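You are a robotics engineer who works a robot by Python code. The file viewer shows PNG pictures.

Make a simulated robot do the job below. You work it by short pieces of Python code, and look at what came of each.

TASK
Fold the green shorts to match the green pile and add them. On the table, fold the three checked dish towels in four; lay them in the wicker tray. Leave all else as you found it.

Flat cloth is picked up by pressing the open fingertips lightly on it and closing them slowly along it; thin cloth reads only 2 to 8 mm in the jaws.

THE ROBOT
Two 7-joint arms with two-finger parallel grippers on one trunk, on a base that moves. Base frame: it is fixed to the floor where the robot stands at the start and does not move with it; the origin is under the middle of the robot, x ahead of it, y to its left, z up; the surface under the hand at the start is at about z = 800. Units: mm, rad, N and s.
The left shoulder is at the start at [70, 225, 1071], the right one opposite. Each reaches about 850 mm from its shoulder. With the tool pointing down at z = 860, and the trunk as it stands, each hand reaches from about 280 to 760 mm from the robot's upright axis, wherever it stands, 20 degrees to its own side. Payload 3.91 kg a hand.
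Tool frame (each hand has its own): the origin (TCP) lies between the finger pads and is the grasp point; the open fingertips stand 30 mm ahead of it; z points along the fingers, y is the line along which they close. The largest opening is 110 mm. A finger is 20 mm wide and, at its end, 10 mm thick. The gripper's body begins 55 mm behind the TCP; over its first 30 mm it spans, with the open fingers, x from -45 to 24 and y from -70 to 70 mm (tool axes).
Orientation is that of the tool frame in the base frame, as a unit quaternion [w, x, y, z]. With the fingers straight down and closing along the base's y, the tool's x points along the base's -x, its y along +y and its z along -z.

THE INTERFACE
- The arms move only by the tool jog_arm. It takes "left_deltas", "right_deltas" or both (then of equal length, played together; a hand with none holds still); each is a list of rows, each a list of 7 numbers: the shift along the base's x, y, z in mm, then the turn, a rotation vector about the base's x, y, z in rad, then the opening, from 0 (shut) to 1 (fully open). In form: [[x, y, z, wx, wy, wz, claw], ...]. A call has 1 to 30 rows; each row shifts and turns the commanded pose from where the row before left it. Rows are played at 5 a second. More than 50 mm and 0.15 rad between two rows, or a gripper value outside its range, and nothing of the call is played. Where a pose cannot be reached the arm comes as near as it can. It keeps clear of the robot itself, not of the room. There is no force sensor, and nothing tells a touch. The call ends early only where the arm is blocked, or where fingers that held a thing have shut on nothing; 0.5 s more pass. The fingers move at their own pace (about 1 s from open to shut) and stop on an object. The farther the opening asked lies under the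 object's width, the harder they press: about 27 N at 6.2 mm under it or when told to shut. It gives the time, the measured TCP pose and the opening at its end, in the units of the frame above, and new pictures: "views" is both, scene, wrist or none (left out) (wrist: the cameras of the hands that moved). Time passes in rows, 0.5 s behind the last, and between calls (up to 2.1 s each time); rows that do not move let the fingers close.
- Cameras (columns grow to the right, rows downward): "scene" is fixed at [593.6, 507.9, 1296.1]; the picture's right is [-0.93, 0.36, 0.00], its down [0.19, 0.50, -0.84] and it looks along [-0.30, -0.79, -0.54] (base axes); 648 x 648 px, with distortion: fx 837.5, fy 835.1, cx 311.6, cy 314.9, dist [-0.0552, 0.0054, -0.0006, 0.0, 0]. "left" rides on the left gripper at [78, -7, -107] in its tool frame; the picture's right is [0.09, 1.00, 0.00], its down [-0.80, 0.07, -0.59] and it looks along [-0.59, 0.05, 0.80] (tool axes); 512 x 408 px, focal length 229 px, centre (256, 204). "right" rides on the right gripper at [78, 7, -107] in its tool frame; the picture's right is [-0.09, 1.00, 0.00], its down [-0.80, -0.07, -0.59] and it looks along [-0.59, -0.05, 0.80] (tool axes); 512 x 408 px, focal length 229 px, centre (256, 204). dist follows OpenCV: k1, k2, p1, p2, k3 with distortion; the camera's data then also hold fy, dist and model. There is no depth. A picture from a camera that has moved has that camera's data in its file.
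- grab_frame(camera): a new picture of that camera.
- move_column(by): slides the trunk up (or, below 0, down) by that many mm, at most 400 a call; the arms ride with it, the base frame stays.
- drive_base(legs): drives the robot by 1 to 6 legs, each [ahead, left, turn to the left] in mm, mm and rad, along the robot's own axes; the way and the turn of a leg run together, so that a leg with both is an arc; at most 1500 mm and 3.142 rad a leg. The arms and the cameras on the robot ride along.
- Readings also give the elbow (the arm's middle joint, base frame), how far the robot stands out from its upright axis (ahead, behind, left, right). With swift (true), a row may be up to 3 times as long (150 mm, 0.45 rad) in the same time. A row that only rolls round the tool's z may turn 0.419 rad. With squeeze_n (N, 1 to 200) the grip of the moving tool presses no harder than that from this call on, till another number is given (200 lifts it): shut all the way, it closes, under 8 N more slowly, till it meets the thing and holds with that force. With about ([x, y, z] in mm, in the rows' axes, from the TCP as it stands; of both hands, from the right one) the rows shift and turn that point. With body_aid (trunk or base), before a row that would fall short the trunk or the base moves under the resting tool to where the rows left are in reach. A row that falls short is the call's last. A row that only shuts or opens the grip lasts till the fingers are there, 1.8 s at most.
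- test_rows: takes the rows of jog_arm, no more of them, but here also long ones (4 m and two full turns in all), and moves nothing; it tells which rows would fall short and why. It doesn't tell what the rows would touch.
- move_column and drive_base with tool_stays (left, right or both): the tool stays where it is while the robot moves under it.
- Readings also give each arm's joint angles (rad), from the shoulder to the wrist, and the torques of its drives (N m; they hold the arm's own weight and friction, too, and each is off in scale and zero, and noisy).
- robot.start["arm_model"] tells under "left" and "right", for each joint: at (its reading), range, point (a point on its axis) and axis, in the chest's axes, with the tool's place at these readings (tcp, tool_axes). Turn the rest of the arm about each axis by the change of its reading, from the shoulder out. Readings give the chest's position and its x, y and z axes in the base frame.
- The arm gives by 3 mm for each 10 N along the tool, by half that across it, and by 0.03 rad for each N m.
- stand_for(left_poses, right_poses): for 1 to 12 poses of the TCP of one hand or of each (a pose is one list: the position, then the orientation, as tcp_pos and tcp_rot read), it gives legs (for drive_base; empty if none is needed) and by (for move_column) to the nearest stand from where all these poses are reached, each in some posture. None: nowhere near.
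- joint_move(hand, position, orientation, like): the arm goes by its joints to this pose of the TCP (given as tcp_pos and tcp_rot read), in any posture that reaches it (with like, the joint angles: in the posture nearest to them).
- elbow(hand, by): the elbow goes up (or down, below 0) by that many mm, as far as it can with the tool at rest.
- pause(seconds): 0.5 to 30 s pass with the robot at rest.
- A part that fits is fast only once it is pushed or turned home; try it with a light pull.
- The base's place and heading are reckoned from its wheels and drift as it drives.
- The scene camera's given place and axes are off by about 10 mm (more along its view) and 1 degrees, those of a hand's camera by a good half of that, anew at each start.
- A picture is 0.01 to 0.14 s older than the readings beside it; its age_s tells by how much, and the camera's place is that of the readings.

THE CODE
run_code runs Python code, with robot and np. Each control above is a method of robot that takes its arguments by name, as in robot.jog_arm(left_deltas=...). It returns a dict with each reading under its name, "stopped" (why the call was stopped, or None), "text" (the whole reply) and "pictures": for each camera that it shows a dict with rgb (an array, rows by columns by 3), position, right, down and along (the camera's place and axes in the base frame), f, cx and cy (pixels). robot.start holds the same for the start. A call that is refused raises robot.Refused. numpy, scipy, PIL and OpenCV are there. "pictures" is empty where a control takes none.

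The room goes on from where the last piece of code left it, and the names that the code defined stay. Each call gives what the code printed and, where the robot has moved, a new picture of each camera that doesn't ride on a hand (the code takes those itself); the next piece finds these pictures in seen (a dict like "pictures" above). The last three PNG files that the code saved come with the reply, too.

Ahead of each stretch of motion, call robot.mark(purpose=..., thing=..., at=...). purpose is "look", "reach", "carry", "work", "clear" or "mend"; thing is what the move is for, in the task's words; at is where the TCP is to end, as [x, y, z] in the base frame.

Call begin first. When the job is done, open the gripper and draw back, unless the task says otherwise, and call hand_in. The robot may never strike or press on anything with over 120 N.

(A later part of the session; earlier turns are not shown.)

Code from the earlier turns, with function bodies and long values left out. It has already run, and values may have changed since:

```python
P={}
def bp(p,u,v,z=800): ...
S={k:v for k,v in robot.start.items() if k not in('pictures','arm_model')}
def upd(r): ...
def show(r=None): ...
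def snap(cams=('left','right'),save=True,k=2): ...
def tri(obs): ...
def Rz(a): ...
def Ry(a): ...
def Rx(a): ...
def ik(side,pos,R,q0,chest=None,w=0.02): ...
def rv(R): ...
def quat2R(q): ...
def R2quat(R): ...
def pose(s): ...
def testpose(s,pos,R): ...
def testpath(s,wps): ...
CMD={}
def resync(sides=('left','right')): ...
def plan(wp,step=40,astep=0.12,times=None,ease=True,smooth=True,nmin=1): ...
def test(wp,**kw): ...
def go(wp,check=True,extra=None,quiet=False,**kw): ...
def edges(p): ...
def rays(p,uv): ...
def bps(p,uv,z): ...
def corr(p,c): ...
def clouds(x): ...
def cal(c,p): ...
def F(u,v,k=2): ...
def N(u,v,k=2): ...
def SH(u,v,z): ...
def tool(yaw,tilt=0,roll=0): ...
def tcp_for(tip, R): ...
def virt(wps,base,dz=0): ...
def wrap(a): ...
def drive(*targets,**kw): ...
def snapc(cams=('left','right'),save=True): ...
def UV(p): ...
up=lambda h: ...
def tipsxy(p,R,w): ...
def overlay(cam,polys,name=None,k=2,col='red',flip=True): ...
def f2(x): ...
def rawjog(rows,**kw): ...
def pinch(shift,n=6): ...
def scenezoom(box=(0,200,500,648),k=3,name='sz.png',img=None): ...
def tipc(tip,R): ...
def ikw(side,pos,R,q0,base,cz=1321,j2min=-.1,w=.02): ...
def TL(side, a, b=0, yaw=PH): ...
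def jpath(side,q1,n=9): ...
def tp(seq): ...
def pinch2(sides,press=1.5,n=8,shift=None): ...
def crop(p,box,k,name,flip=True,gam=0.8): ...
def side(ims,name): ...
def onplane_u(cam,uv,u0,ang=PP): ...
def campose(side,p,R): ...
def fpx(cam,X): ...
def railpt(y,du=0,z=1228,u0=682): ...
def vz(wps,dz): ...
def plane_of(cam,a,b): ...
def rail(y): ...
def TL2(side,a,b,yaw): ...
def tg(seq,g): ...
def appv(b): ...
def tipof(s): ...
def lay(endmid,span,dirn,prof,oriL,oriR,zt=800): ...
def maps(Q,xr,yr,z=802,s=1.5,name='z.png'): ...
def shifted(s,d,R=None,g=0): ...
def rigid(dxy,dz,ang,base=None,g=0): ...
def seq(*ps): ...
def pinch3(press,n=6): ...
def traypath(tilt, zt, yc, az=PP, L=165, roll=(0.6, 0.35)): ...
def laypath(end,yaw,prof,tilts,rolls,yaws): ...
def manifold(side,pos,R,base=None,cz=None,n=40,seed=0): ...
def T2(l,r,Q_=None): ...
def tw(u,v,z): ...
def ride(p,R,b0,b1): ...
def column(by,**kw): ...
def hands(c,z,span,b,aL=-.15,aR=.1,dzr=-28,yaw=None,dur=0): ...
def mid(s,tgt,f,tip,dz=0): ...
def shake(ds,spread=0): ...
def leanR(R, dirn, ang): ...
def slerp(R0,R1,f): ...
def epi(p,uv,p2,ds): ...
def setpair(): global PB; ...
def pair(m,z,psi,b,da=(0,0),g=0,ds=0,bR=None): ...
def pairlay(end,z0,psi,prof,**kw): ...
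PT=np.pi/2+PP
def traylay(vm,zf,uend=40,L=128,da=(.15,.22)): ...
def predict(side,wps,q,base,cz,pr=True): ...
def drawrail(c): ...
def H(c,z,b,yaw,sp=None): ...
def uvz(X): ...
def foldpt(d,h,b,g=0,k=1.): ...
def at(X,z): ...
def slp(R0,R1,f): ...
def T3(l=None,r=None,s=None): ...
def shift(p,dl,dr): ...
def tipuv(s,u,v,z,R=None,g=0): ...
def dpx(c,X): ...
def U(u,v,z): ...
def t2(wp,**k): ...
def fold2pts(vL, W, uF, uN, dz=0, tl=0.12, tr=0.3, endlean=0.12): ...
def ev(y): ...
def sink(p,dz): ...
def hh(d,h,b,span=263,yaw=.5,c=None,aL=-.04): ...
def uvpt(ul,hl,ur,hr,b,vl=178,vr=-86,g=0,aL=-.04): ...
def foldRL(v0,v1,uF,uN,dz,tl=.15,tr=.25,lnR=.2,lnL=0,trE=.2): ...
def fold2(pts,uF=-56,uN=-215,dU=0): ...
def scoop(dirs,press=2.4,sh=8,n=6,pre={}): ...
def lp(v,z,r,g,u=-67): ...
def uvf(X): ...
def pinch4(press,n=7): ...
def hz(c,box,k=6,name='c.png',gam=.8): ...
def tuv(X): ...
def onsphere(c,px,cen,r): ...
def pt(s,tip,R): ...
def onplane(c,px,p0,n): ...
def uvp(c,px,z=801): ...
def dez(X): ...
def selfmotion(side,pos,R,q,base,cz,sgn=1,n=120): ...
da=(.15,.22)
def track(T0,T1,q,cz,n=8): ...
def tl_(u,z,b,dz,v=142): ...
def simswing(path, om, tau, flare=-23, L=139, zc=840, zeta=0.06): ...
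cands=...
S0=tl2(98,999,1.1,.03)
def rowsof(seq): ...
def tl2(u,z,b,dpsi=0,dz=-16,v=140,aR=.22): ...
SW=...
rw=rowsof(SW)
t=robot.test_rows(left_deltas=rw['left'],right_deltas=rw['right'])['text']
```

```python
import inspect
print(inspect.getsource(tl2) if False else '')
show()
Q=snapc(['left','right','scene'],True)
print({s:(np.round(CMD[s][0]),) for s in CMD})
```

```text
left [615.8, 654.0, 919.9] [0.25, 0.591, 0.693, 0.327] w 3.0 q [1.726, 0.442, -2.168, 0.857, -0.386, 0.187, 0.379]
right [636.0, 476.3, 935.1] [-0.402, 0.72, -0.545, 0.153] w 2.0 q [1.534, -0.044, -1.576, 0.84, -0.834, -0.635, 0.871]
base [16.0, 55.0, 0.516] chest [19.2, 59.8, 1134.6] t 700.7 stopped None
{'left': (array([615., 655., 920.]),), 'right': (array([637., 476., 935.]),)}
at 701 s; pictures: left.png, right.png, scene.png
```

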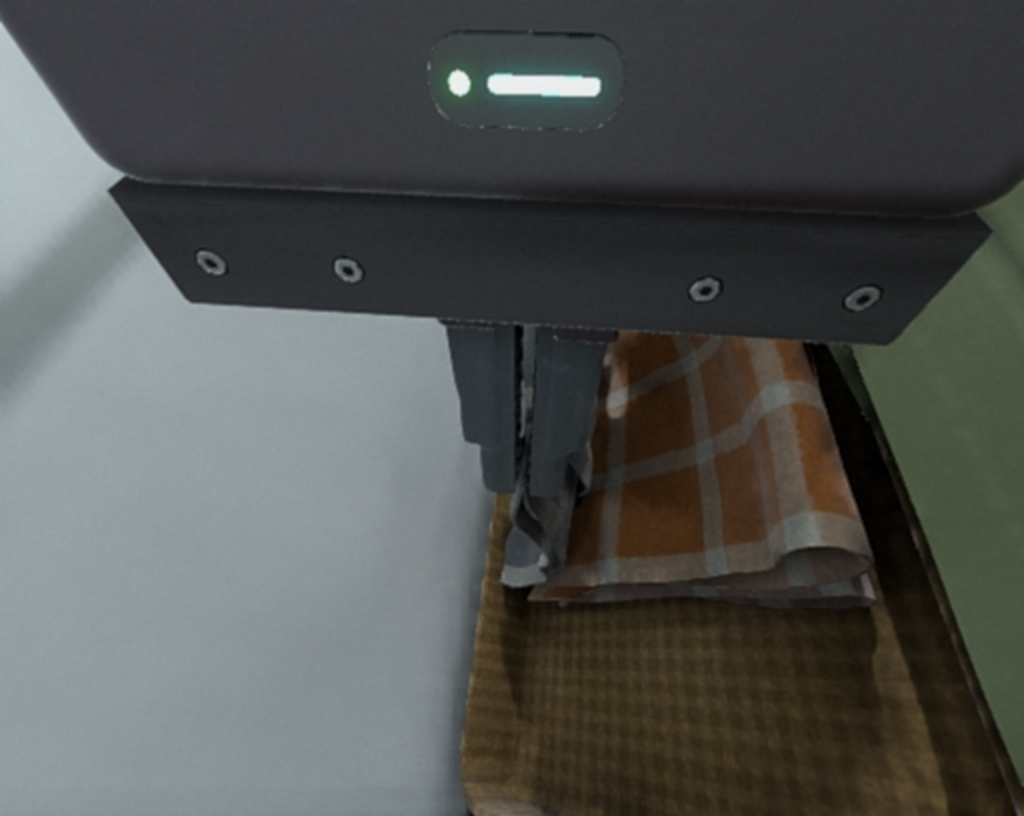

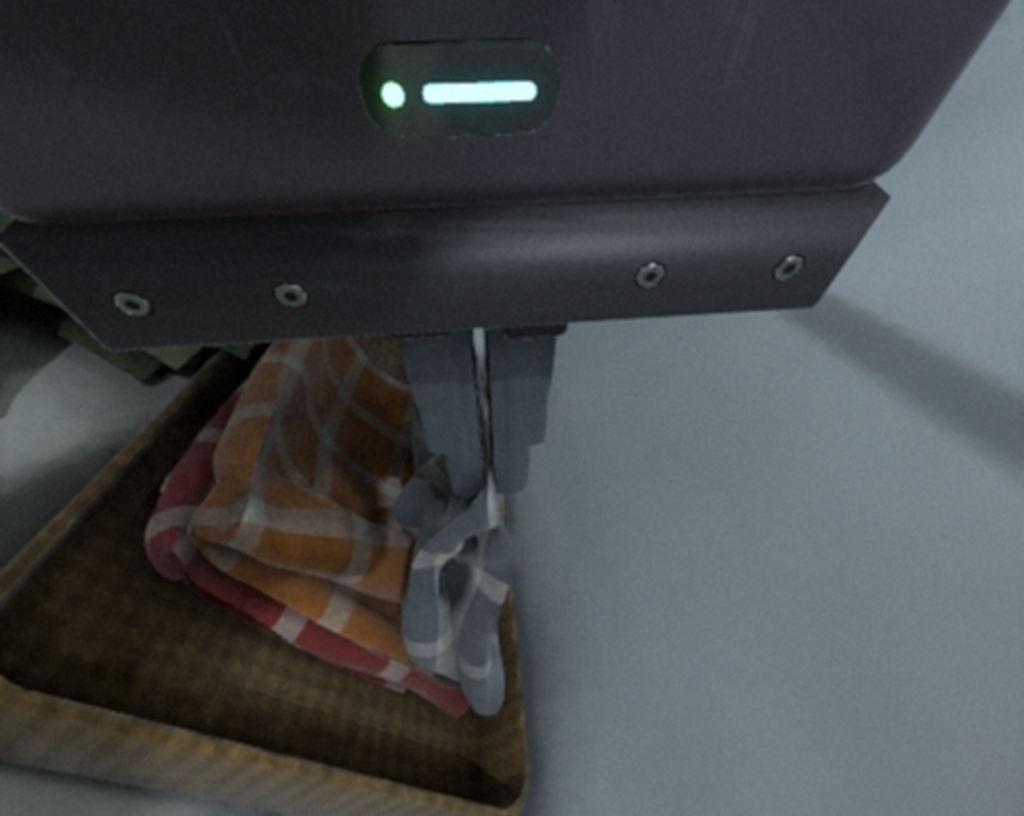

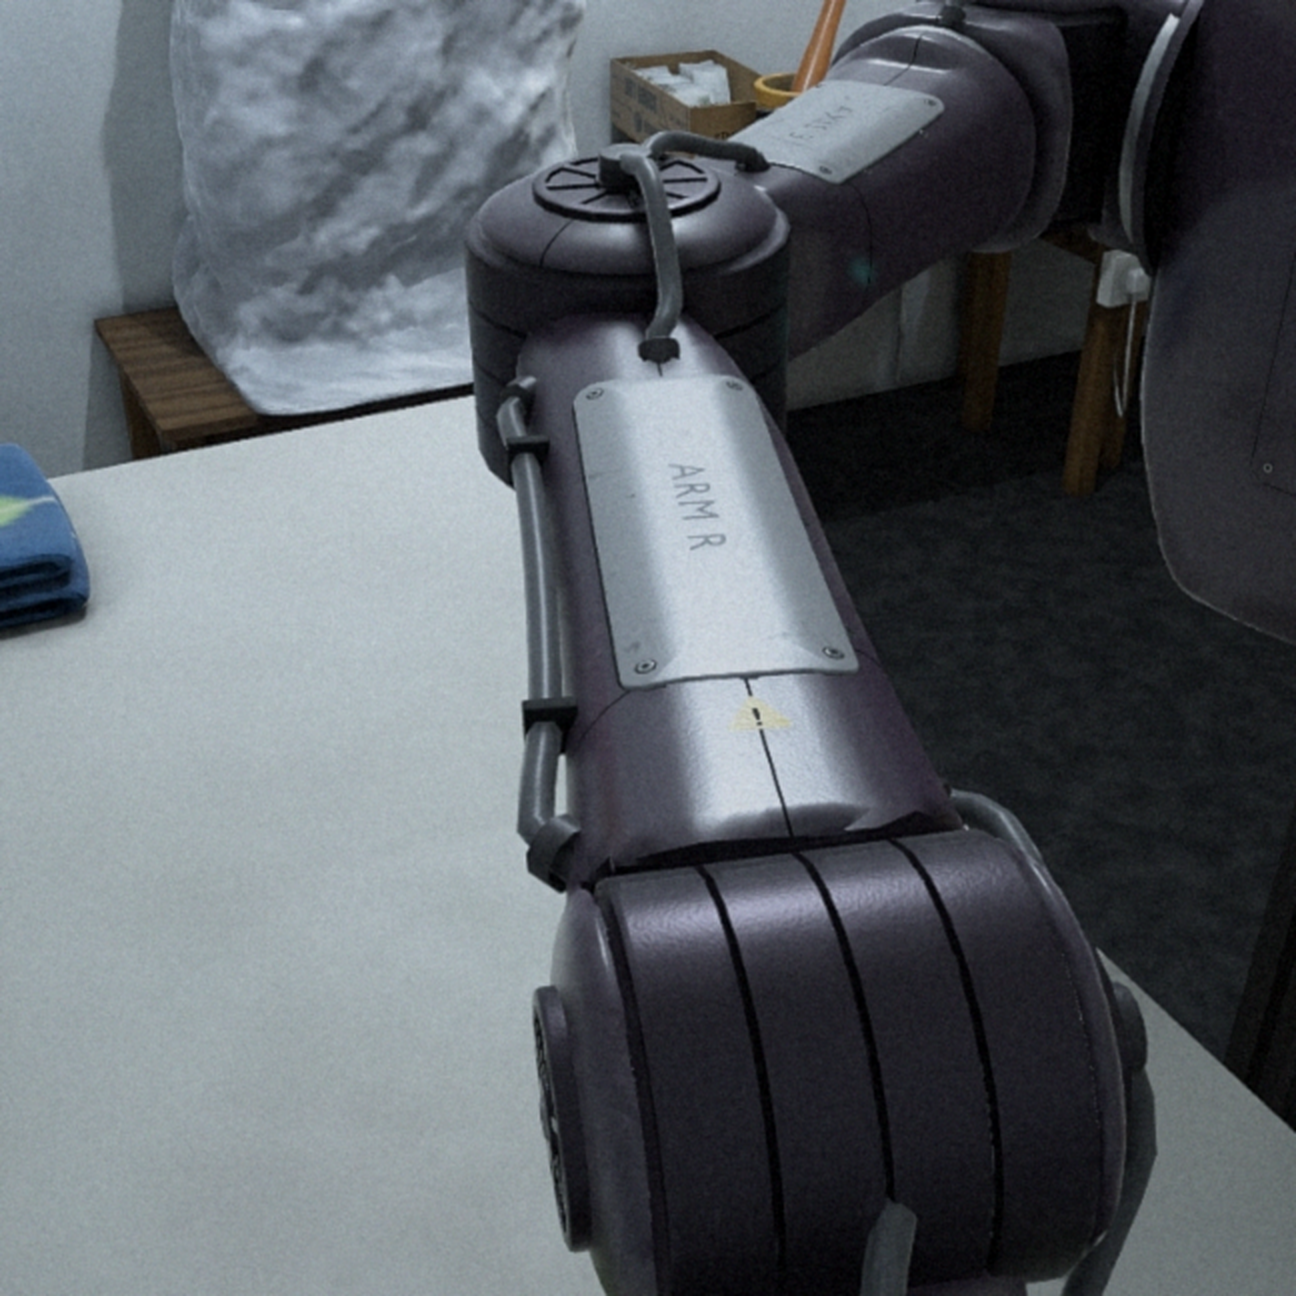

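```python
for z in (815,830,845):
    print(z,[np.round(tuv(bp(Q['right'],*F(*p),z=z))) for p in [(430,670),(487,712),(465,710)]],[np.round(tuv(bp(Q['left'],*F(*p),z=z))) for p in [(505,583),(545,580),(531,600)]])
for s in CMD: print(s,np.round(tuv(tipof(s))) if callable(tipof) else '')
seq=[tl2(64,892,.66,dz=-14,aR=.13),tl2(48,876,.5,dz=-10,aR=.17),tl2(39,862,.4,dz=-8,aR=.2)]
wp={s:[a[s] for a in seq] for s in CMD}
print(t2(wp))
for a in seq: print({s:np.round(tuv(a[s][0]+a[s][1][:,2]*30)) if isinstance(a[s][1],np.ndarray) else type(a[s][1]) for s in CMD})
```

```text
815 [array([150.,  49., 815.]), array([186.,  41., 815.]), array([172.,  38., 815.])] [array([194., 237., 815.]), array([160., 238., 815.]), array([170., 247., 815.])]
830 [array([137.,  39., 830.]), array([171.,  32., 830.]), array([158.,  29., 830.])] [array([175., 241., 830.]), array([144., 242., 830.]), array([153., 251., 830.])]
845 [array([125.,  29., 845.]), array([156.,  23., 845.]), array([144.,  20., 845.])] [array([156., 246., 845.]), array([128., 247., 845.]), array([136., 255., 845.])]
left [ 83. 226. 900.]
right [ 85.  54. 916.]
ok
{'left': array([ 64., 226., 885.]), 'right': array([ 64.,  54., 899.])}
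{'left': array([ 48., 226., 871.]), 'right': array([ 48.,  54., 881.])}
{'left': array([ 39., 226., 858.]), 'right': array([ 39.,  54., 866.])}
at 701 s; pictures: scene
```

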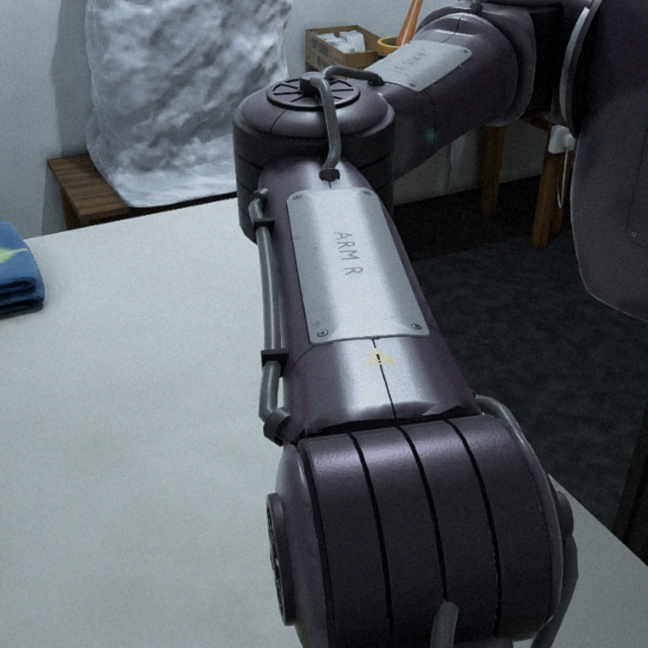

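```python
robot.mark(purpose='carry',thing='grey checked dish towel',at=[float(x) for x in seq[-1]['right'][0]])
go(wp,step=20,astep=.09)
show()
Q=snapc(['left','right'],True)
```

```text
left 7 rows; at [585.  651.8 885.3] err [ 3.2  0.1 -0.3] rot [ 0.004 -0.001 -0.004] w 3.2 q [1.595, 0.051, -2.531, 0.208, -0.7, 0.813, 0.367]
right 7 rows; at [601.7 470.3 891.8] err [-0.3  0.5  0.8] rot [-0.002 -0.004 -0.004] w 2.0 q [1.459, -0.061, -1.361, 0.679, -1.012, -0.349, 0.864]
left [585.0, 651.8, 885.3] [0.108, 0.649, 0.734, 0.172] w 3.2 q [1.595, 0.051, -2.531, 0.208, -0.7, 0.813, 0.367]
right [601.7, 470.3, 891.8] [-0.287, 0.742, -0.606, -0.026] w 2.0 q [1.459, -0.061, -1.361, 0.679, -1.012, -0.349, 0.864]
base [16.0, 55.0, 0.514] chest [19.5, 59.5, 1134.6] t 702.7 stopped None
at 703 s; pictures: scene, left.png, right.png
```

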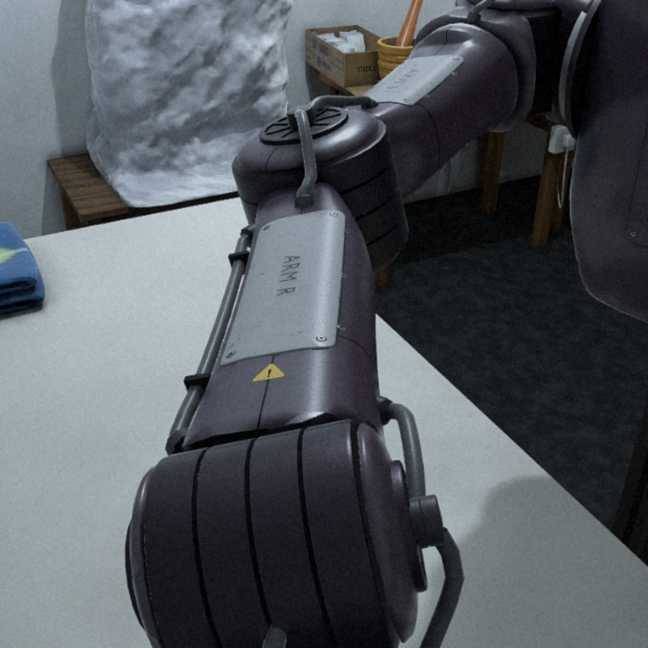

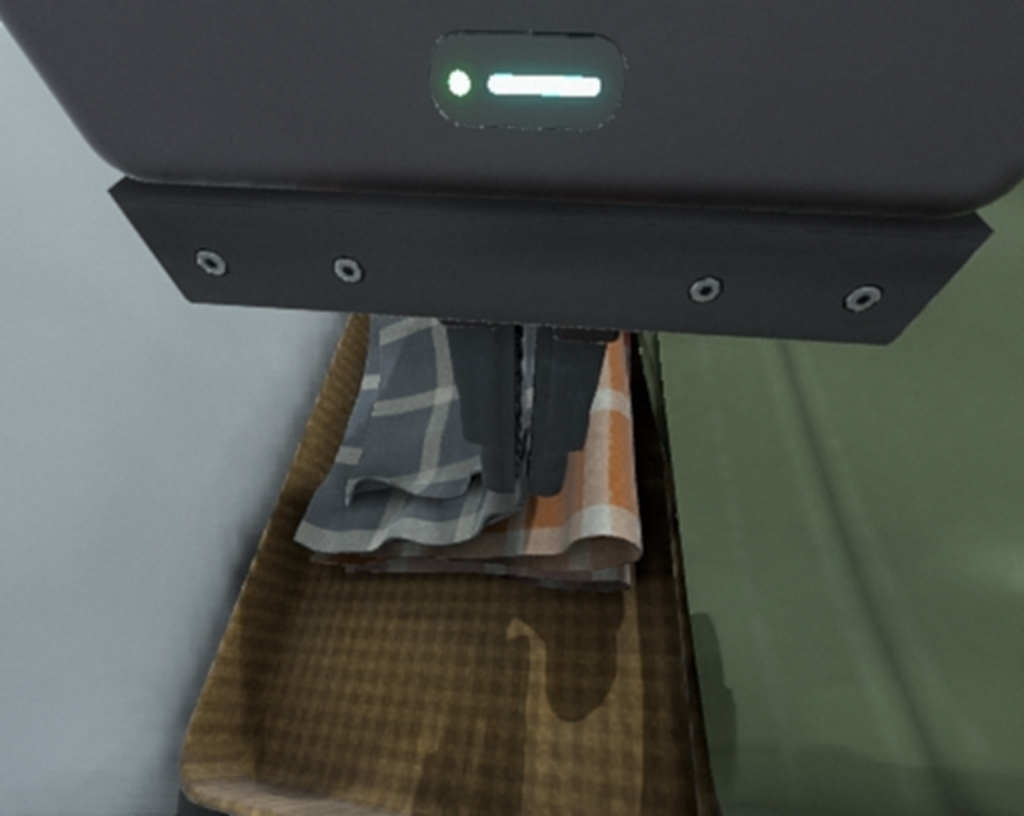

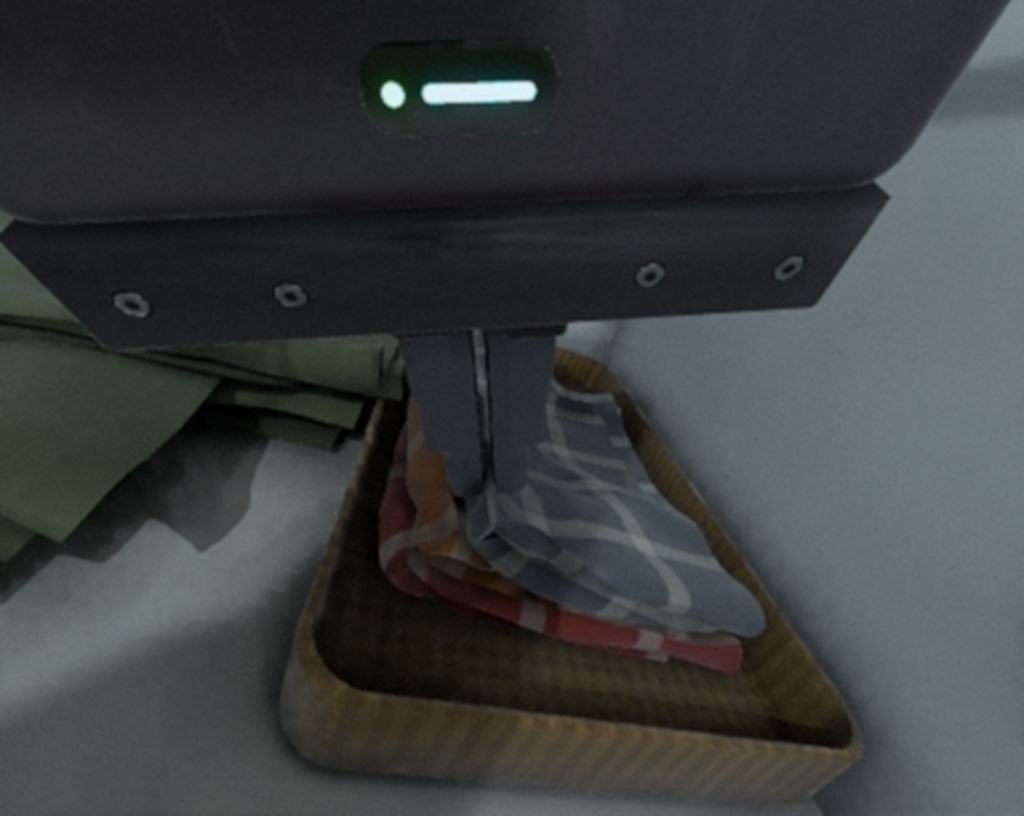

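```python
for z in (815,825,835):
    print(z,[np.round(tuv(bp(Q['right'],*F(*p),z=z))) for p in [(762,625),(740,660),(612,395),(690,520)]],[np.round(tuv(bp(Q['left'],*F(*p),z=z))) for p in [(296,541),(347,503),(312,560),(372,320)]])
try: print('lower hem far corner',T3(l=(296,541),r=(612,395)))
except Exception as e: print(e)
crop(P['left'],(180,130,400,260),4,'a.png') if False else None
```

```text
815 [array([200.,  61., 815.]), array([172.,  40., 815.]), array([193., 303., 815.]), array([195., 133., 815.])] [array([188., 235., 815.]), array([161., 216., 815.]), array([172., 245., 815.]), array([191.,  78., 815.])]
825 [array([185.,  52., 825.]), array([160.,  32., 825.]), array([180., 275., 825.]), array([181., 118., 825.])] [array([176., 238., 825.]), array([150., 220., 825.]), array([161., 247., 825.]), array([179.,  90., 825.])]
835 [array([171.,  42., 835.]), array([148.,  23., 835.]), array([166., 248., 835.]), array([167., 103., 835.])] [array([164., 242., 835.]), array([140., 225., 835.]), array([150., 250., 835.]), array([166., 103., 835.])]
lower hem far corner (array([714.4, 683.7, 836.7]), 0.6)
at 703 s; pictures: none, as the robot has not moved
```

```python
tg={}
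for s in CMD:
    p,R=CMD[s][0],CMD[s][1]
    p1=p-25*R[:,2]
    p2=p1+np.array([-18,-14 if s=='left' else -22,65.])
    tg[s]=[(p1,R,.24),(p2,R,.24)]
print(t2(tg))
robot.mark(purpose='clear',thing='grey checked dish towel',at=[float(x) for x in tg['right'][-1][0]])
rawjog({s:[[0,0,0,0,0,0,.12],[0,0,0,0,0,0,.24],[0,0,0,0,0,0,.24]] for s in CMD})
go(tg,step=20,astep=.09)
show()
Q=snapc(['left','right'],True)
```

```text
ok
left at [584.5 651.8 885.1] err [ 2.7  0.1 -0.5] w 26.2 stopped None
right at [601.5 470.4 891.8] err [-0.5  0.6  0.8] w 26.0 stopped None
left 6 rows; at [554.7 634.3 973.8] err [ 0.4 -0.6  0.3] rot [ 0.001  0.001 -0.003] w 26.2 q [1.908, 0.274, -2.25, 0.691, -0.977, 0.546, 0.229]
right 6 rows; at [575.4 436.1 977.3] err [-1.  -0.2  0.4] rot [-0.005 -0.004 -0.005] w 26.0 q [1.546, 0.086, -1.243, 0.997, -1.264, -0.422, 1.065]
left [554.7, 634.3, 973.8] [0.108, 0.648, 0.734, 0.17] w 26.2 q [1.908, 0.274, -2.25, 0.691, -0.977, 0.546, 0.229]
right [575.4, 436.1, 977.3] [-0.286, 0.742, -0.606, -0.025] w 26.0 q [1.546, 0.086, -1.243, 0.997, -1.264, -0.422, 1.065]
base [16.0, 55.0, 0.516] chest [19.2, 59.4, 1133.4] t 707.4 stopped None
at 707 s; pictures: scene, left.png, right.png
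```

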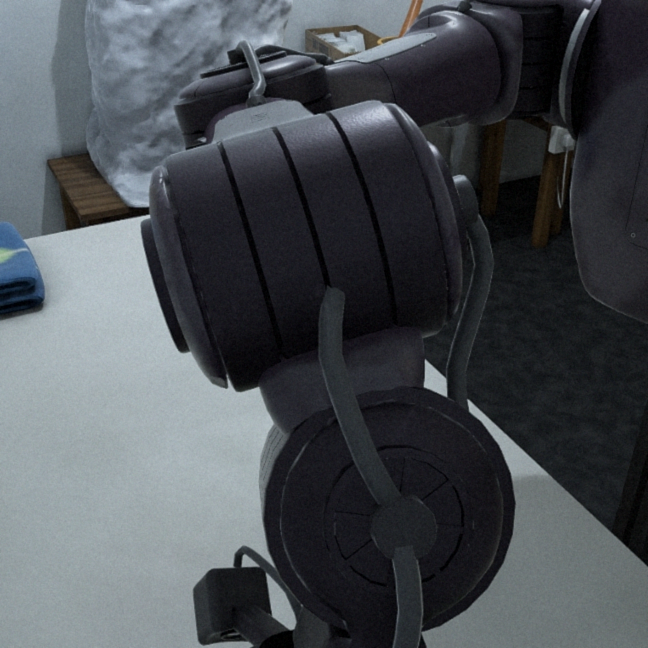

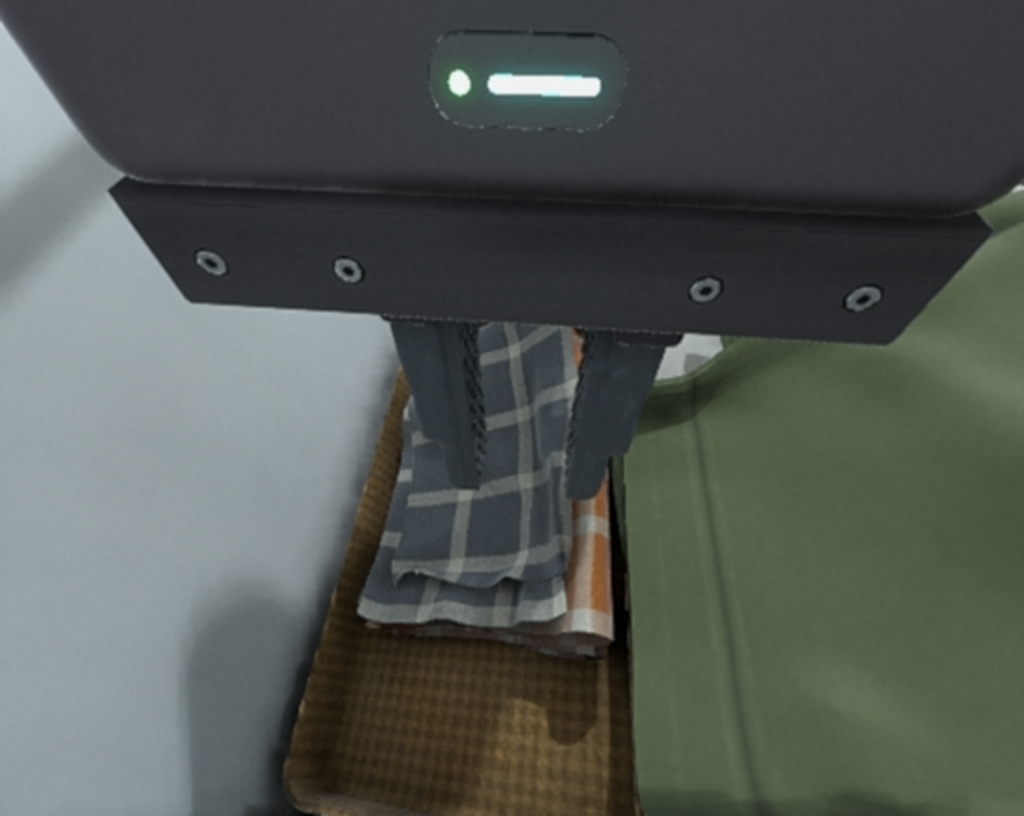

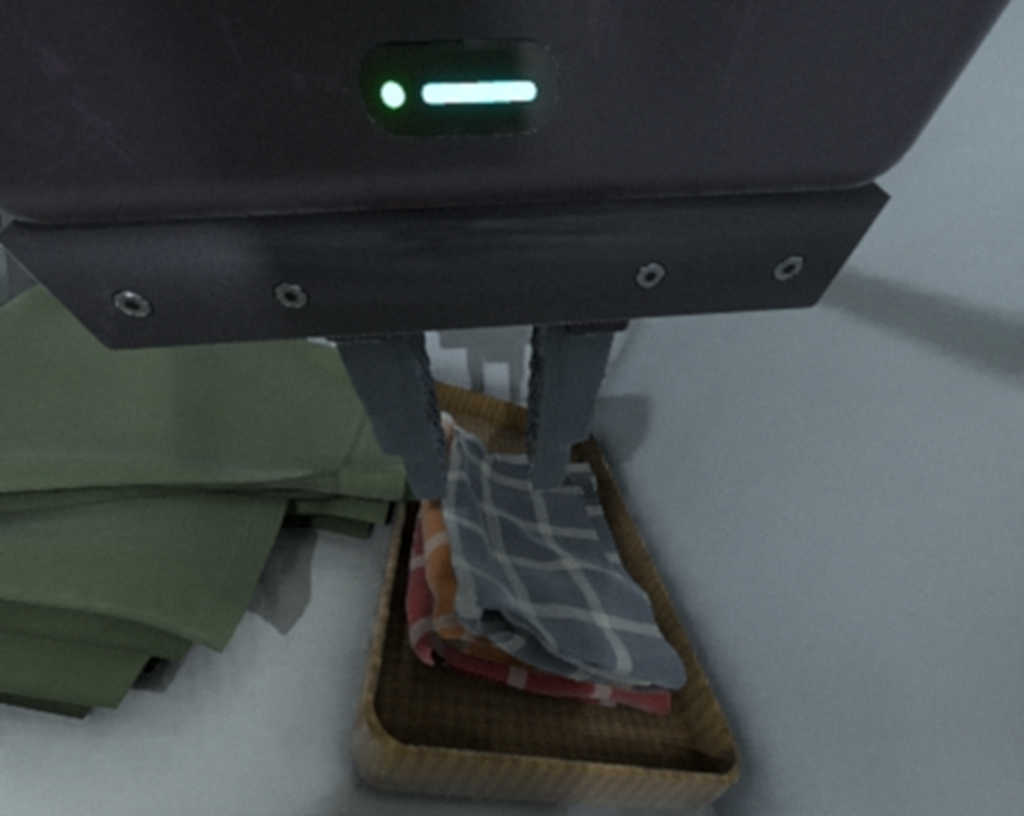

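```python
import cv2
from PIL import Image
for c,box,n in (('left',(330,310,650,690),'a.png'),('right',(380,380,720,740),'b.png')):
    im=Image.open(c+'.png').crop(box); im=im.resize((im.width*3,im.height*3),Image.BICUBIC)
    a=np.array(im).astype(float)/255; Image.fromarray((np.clip(a**0.75*1.15,0,1)*255).astype(np.uint8)).save(n)
for nm,l,r in (('low hem far',(358,611),(589,464)),('low hem near',(566,616),(455,428))):
    X=T3(l=l,r=r); print(nm,np.round(tuv(X[0])),X[1])
for z in (825,840,855):
    print(z,[np.round(tuv(bp(Q['right'],*F(*p),z=z))) for p in [(684,682),(462,625)]],[np.round(tuv(bp(Q['left'],*F(*p),z=z))) for p in [(393,583),(563,578)]])
ret={'left':[(np.array([540,530,975.]),slp(CMD['left'][1],TL2('left',-.28,.3,.62),.5),.6),(np.array([470,350,985.]),TL2('left',-.28,.3,.62),1.)],
     'right':[(np.array([545,300,980.]),slp(CMD['right'][1],tool(.66,.25),.5),.6),(np.array([505,110,985.]),tool(.66,.25),1.)]}
print(t2(ret))
```

```text
low hem far [161. 242. 838.] 0.1
low hem near [ 30. 240. 838.] 0.3
825 [array([180.,  48., 825.]), array([ 43.,  60., 825.])] [array([150., 223., 825.]), array([ 36., 219., 825.])]
840 [array([166.,  37., 840.]), array([ 38.,  49., 840.])] [array([138., 226., 840.]), array([ 31., 223., 840.])]
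855 [array([151.,  27., 855.]), array([ 34.,  37., 855.])] [array([126., 230., 855.]), array([ 26., 226., 855.])]
ok
at 707 s; pictures: scene, a.png, b.png
```

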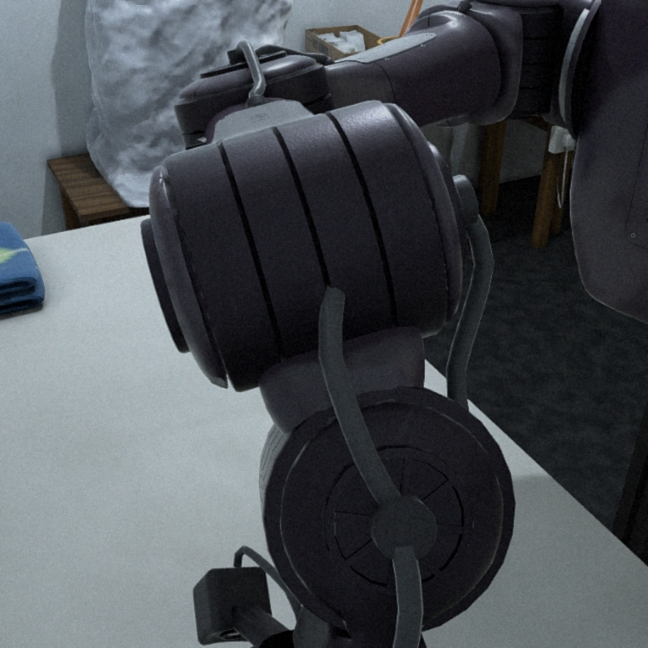

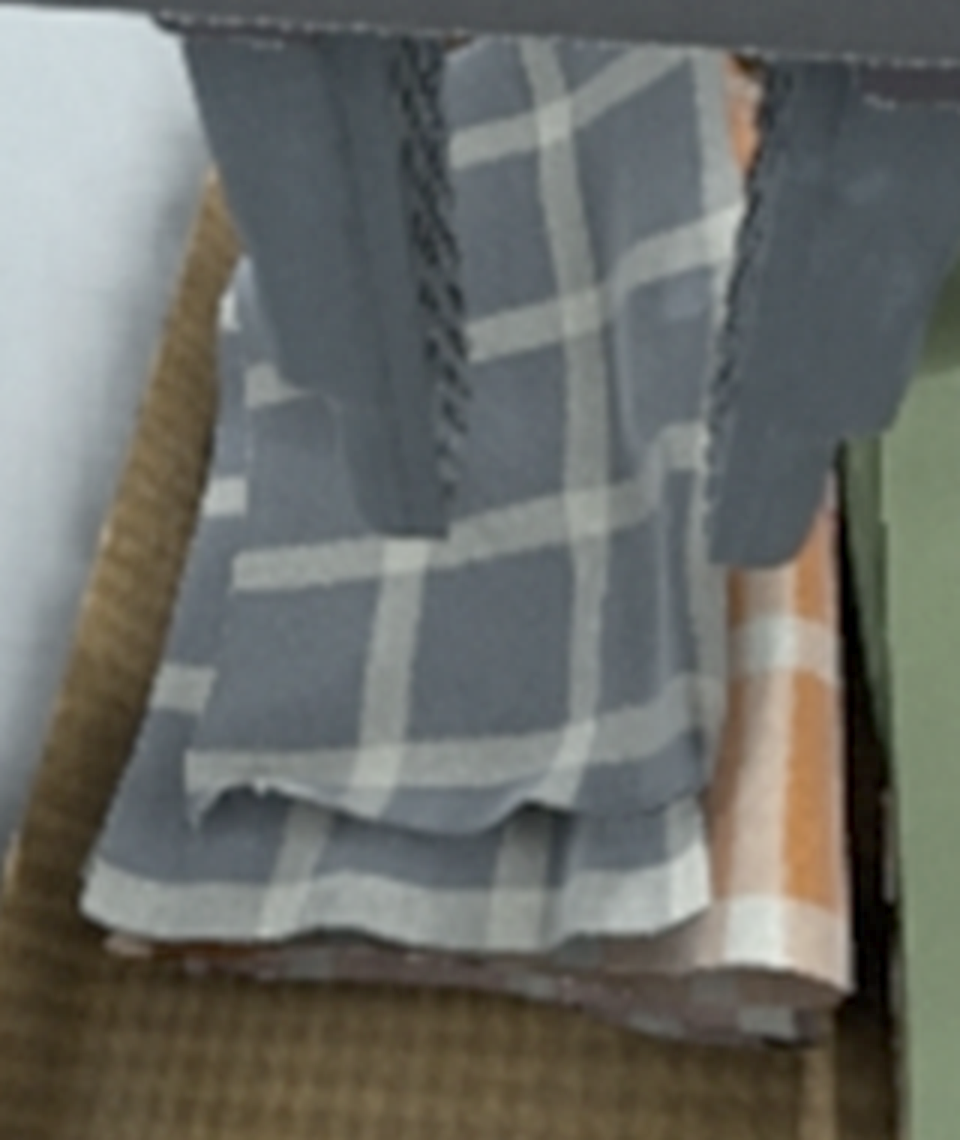

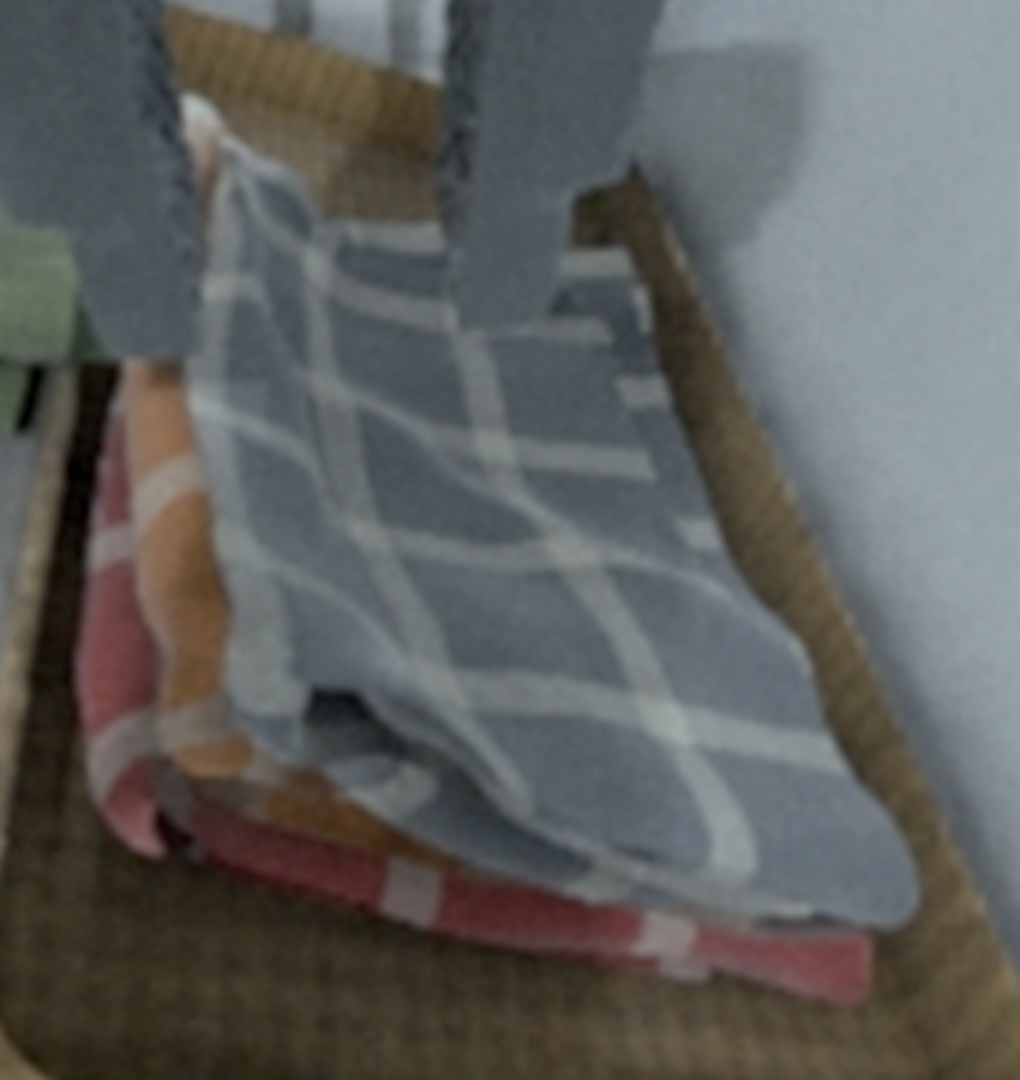

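```python
show()
print({s:(np.round(CMD[s][0]).tolist(),CMD[s][2] if len(CMD[s])>2 else None) for s in CMD})
print(t2(ret))
```

```text
left [554.7, 634.3, 973.8] [0.108, 0.648, 0.734, 0.17] w 26.2 q [1.908, 0.274, -2.25, 0.691, -0.977, 0.546, 0.229]
right [575.4, 436.1, 977.3] [-0.286, 0.742, -0.606, -0.025] w 26.0 q [1.546, 0.086, -1.243, 0.997, -1.264, -0.422, 1.065]
base [16.0, 55.0, 0.516] chest [19.2, 59.4, 1133.4] t 707.4 stopped None
{'left': ([554.0, 635.0, 974.0], None), 'right': ([576.0, 436.0, 977.0], None)}
ok
at 707 s; pictures: scene
```

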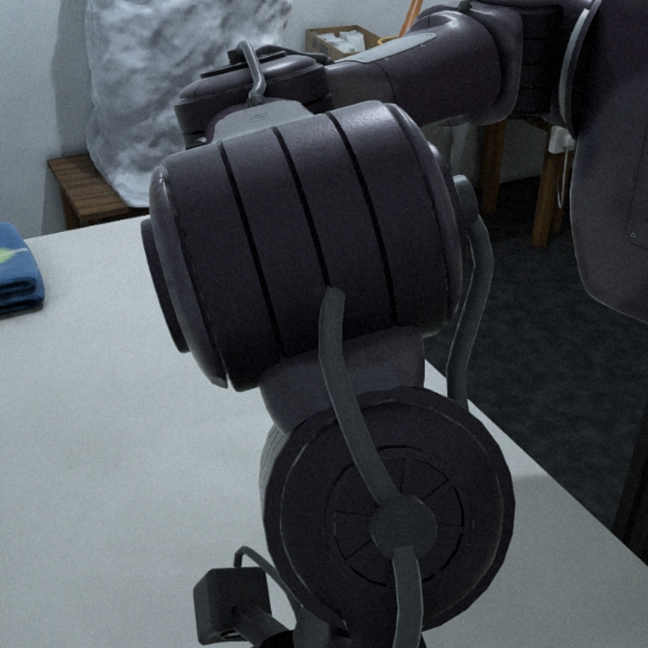

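```python
robot.mark(purpose='clear',thing='wicker tray with the folded dish towels',at=[505,110,985])
go(ret,step=35,astep=.11)
show()
Q=snapc(['left','right'],True)
```

```text
left 12 rows; at [469.2 347.6 985. ] err [-0.8 -2.4  0. ] rot [ 0.002 -0.002 -0.   ] w 110.0 q [1.946, 0.508, -1.733, 1.738, -1.19, 0.093, 1.347]
right 12 rows; at [503.6 109.3 985.9] err [-1.4 -0.7  0.9] rot [0.    0.002 0.001] w 110.0 q [2.295, 0.878, -2.023, 2.131, -1.314, 0.223, 2.642]
left [469.2, 347.6, 985.0] [0.191, 0.467, 0.861, 0.07] w 110.0 q [1.946, 0.508, -1.733, 1.738, -1.19, 0.093, 1.347]
right [503.6, 109.3, 985.9] [0.117, -0.322, 0.939, 0.041] w 110.0 q [2.295, 0.878, -2.023, 2.131, -1.314, 0.223, 2.642]
base [16.0, 55.0, 0.514] chest [18.6, 57.1, 1133.3] t 710.9 stopped None
at 711 s; pictures: scene, left.png, right.png
```

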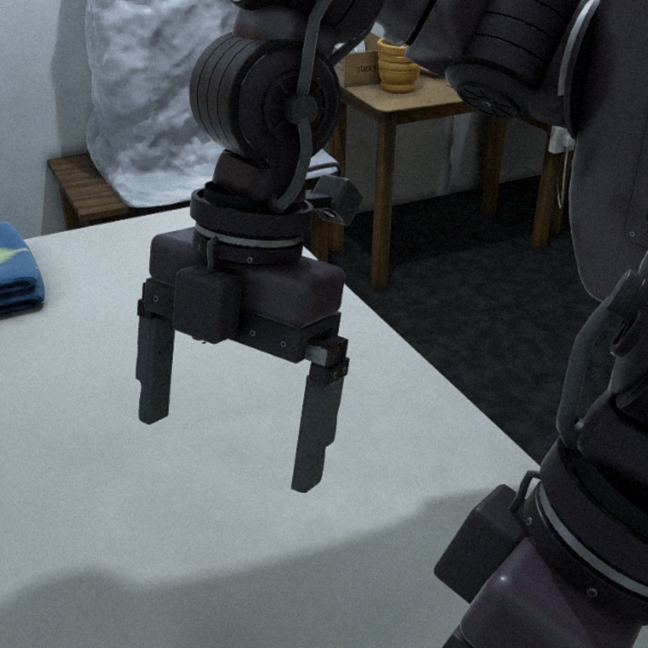

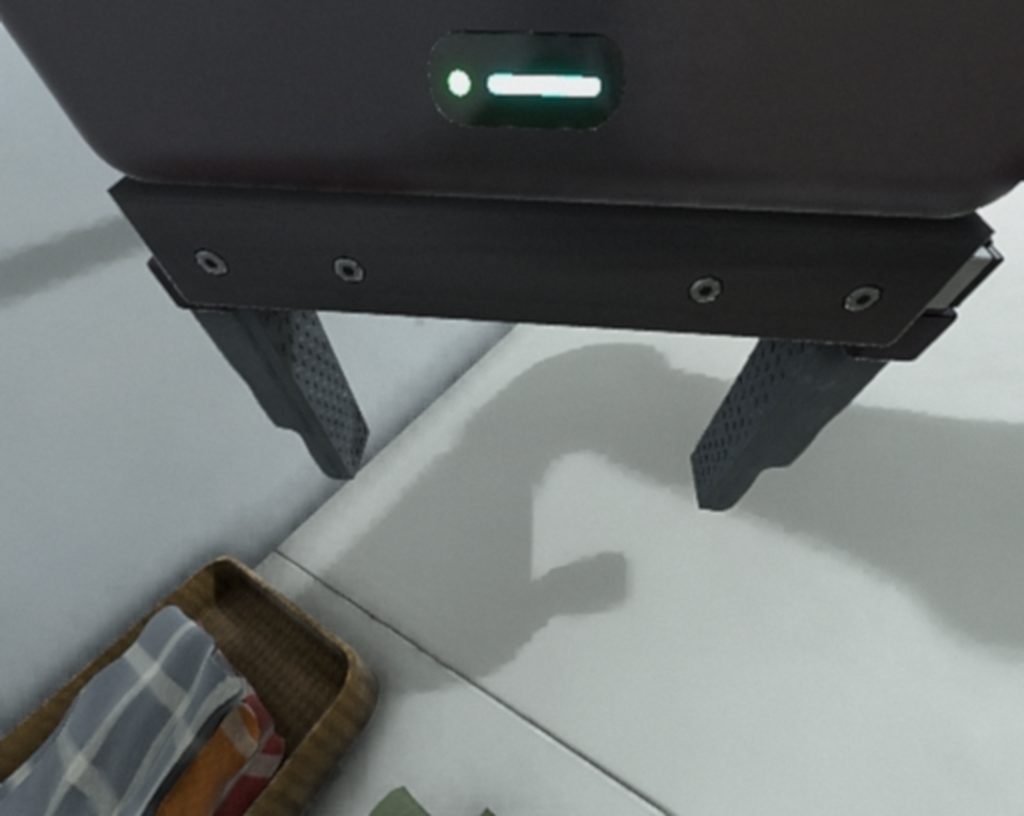

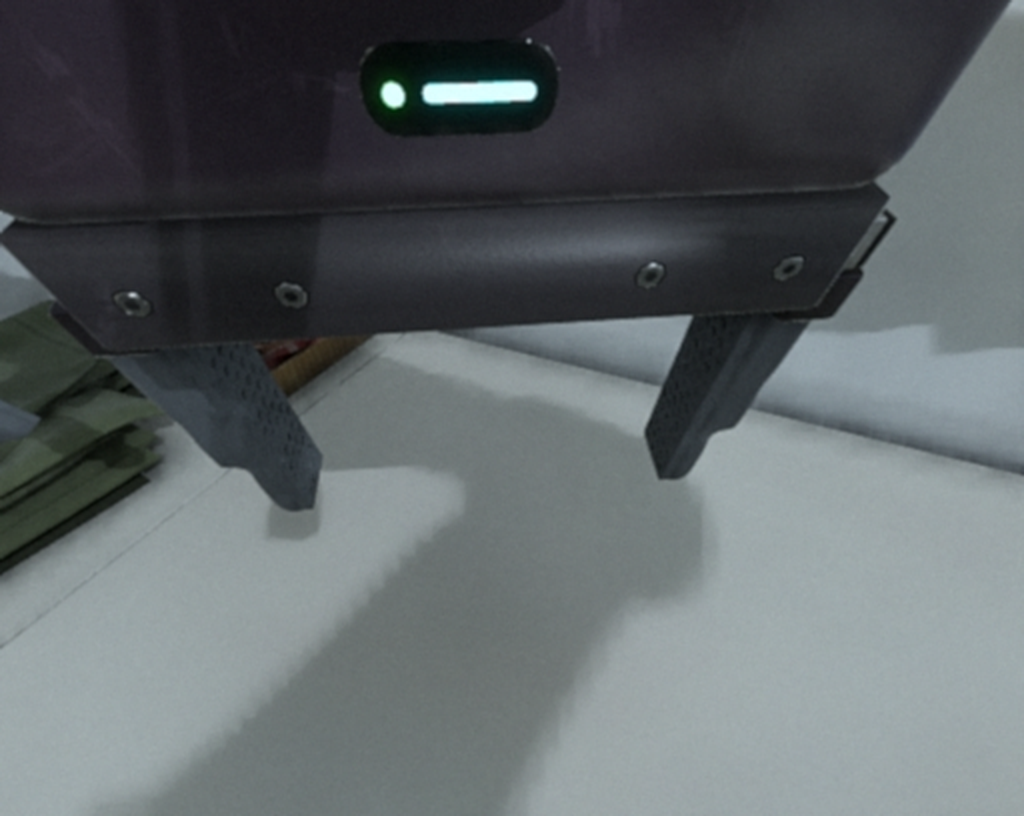

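Request:
hand_in()

```text
Handed in.
```

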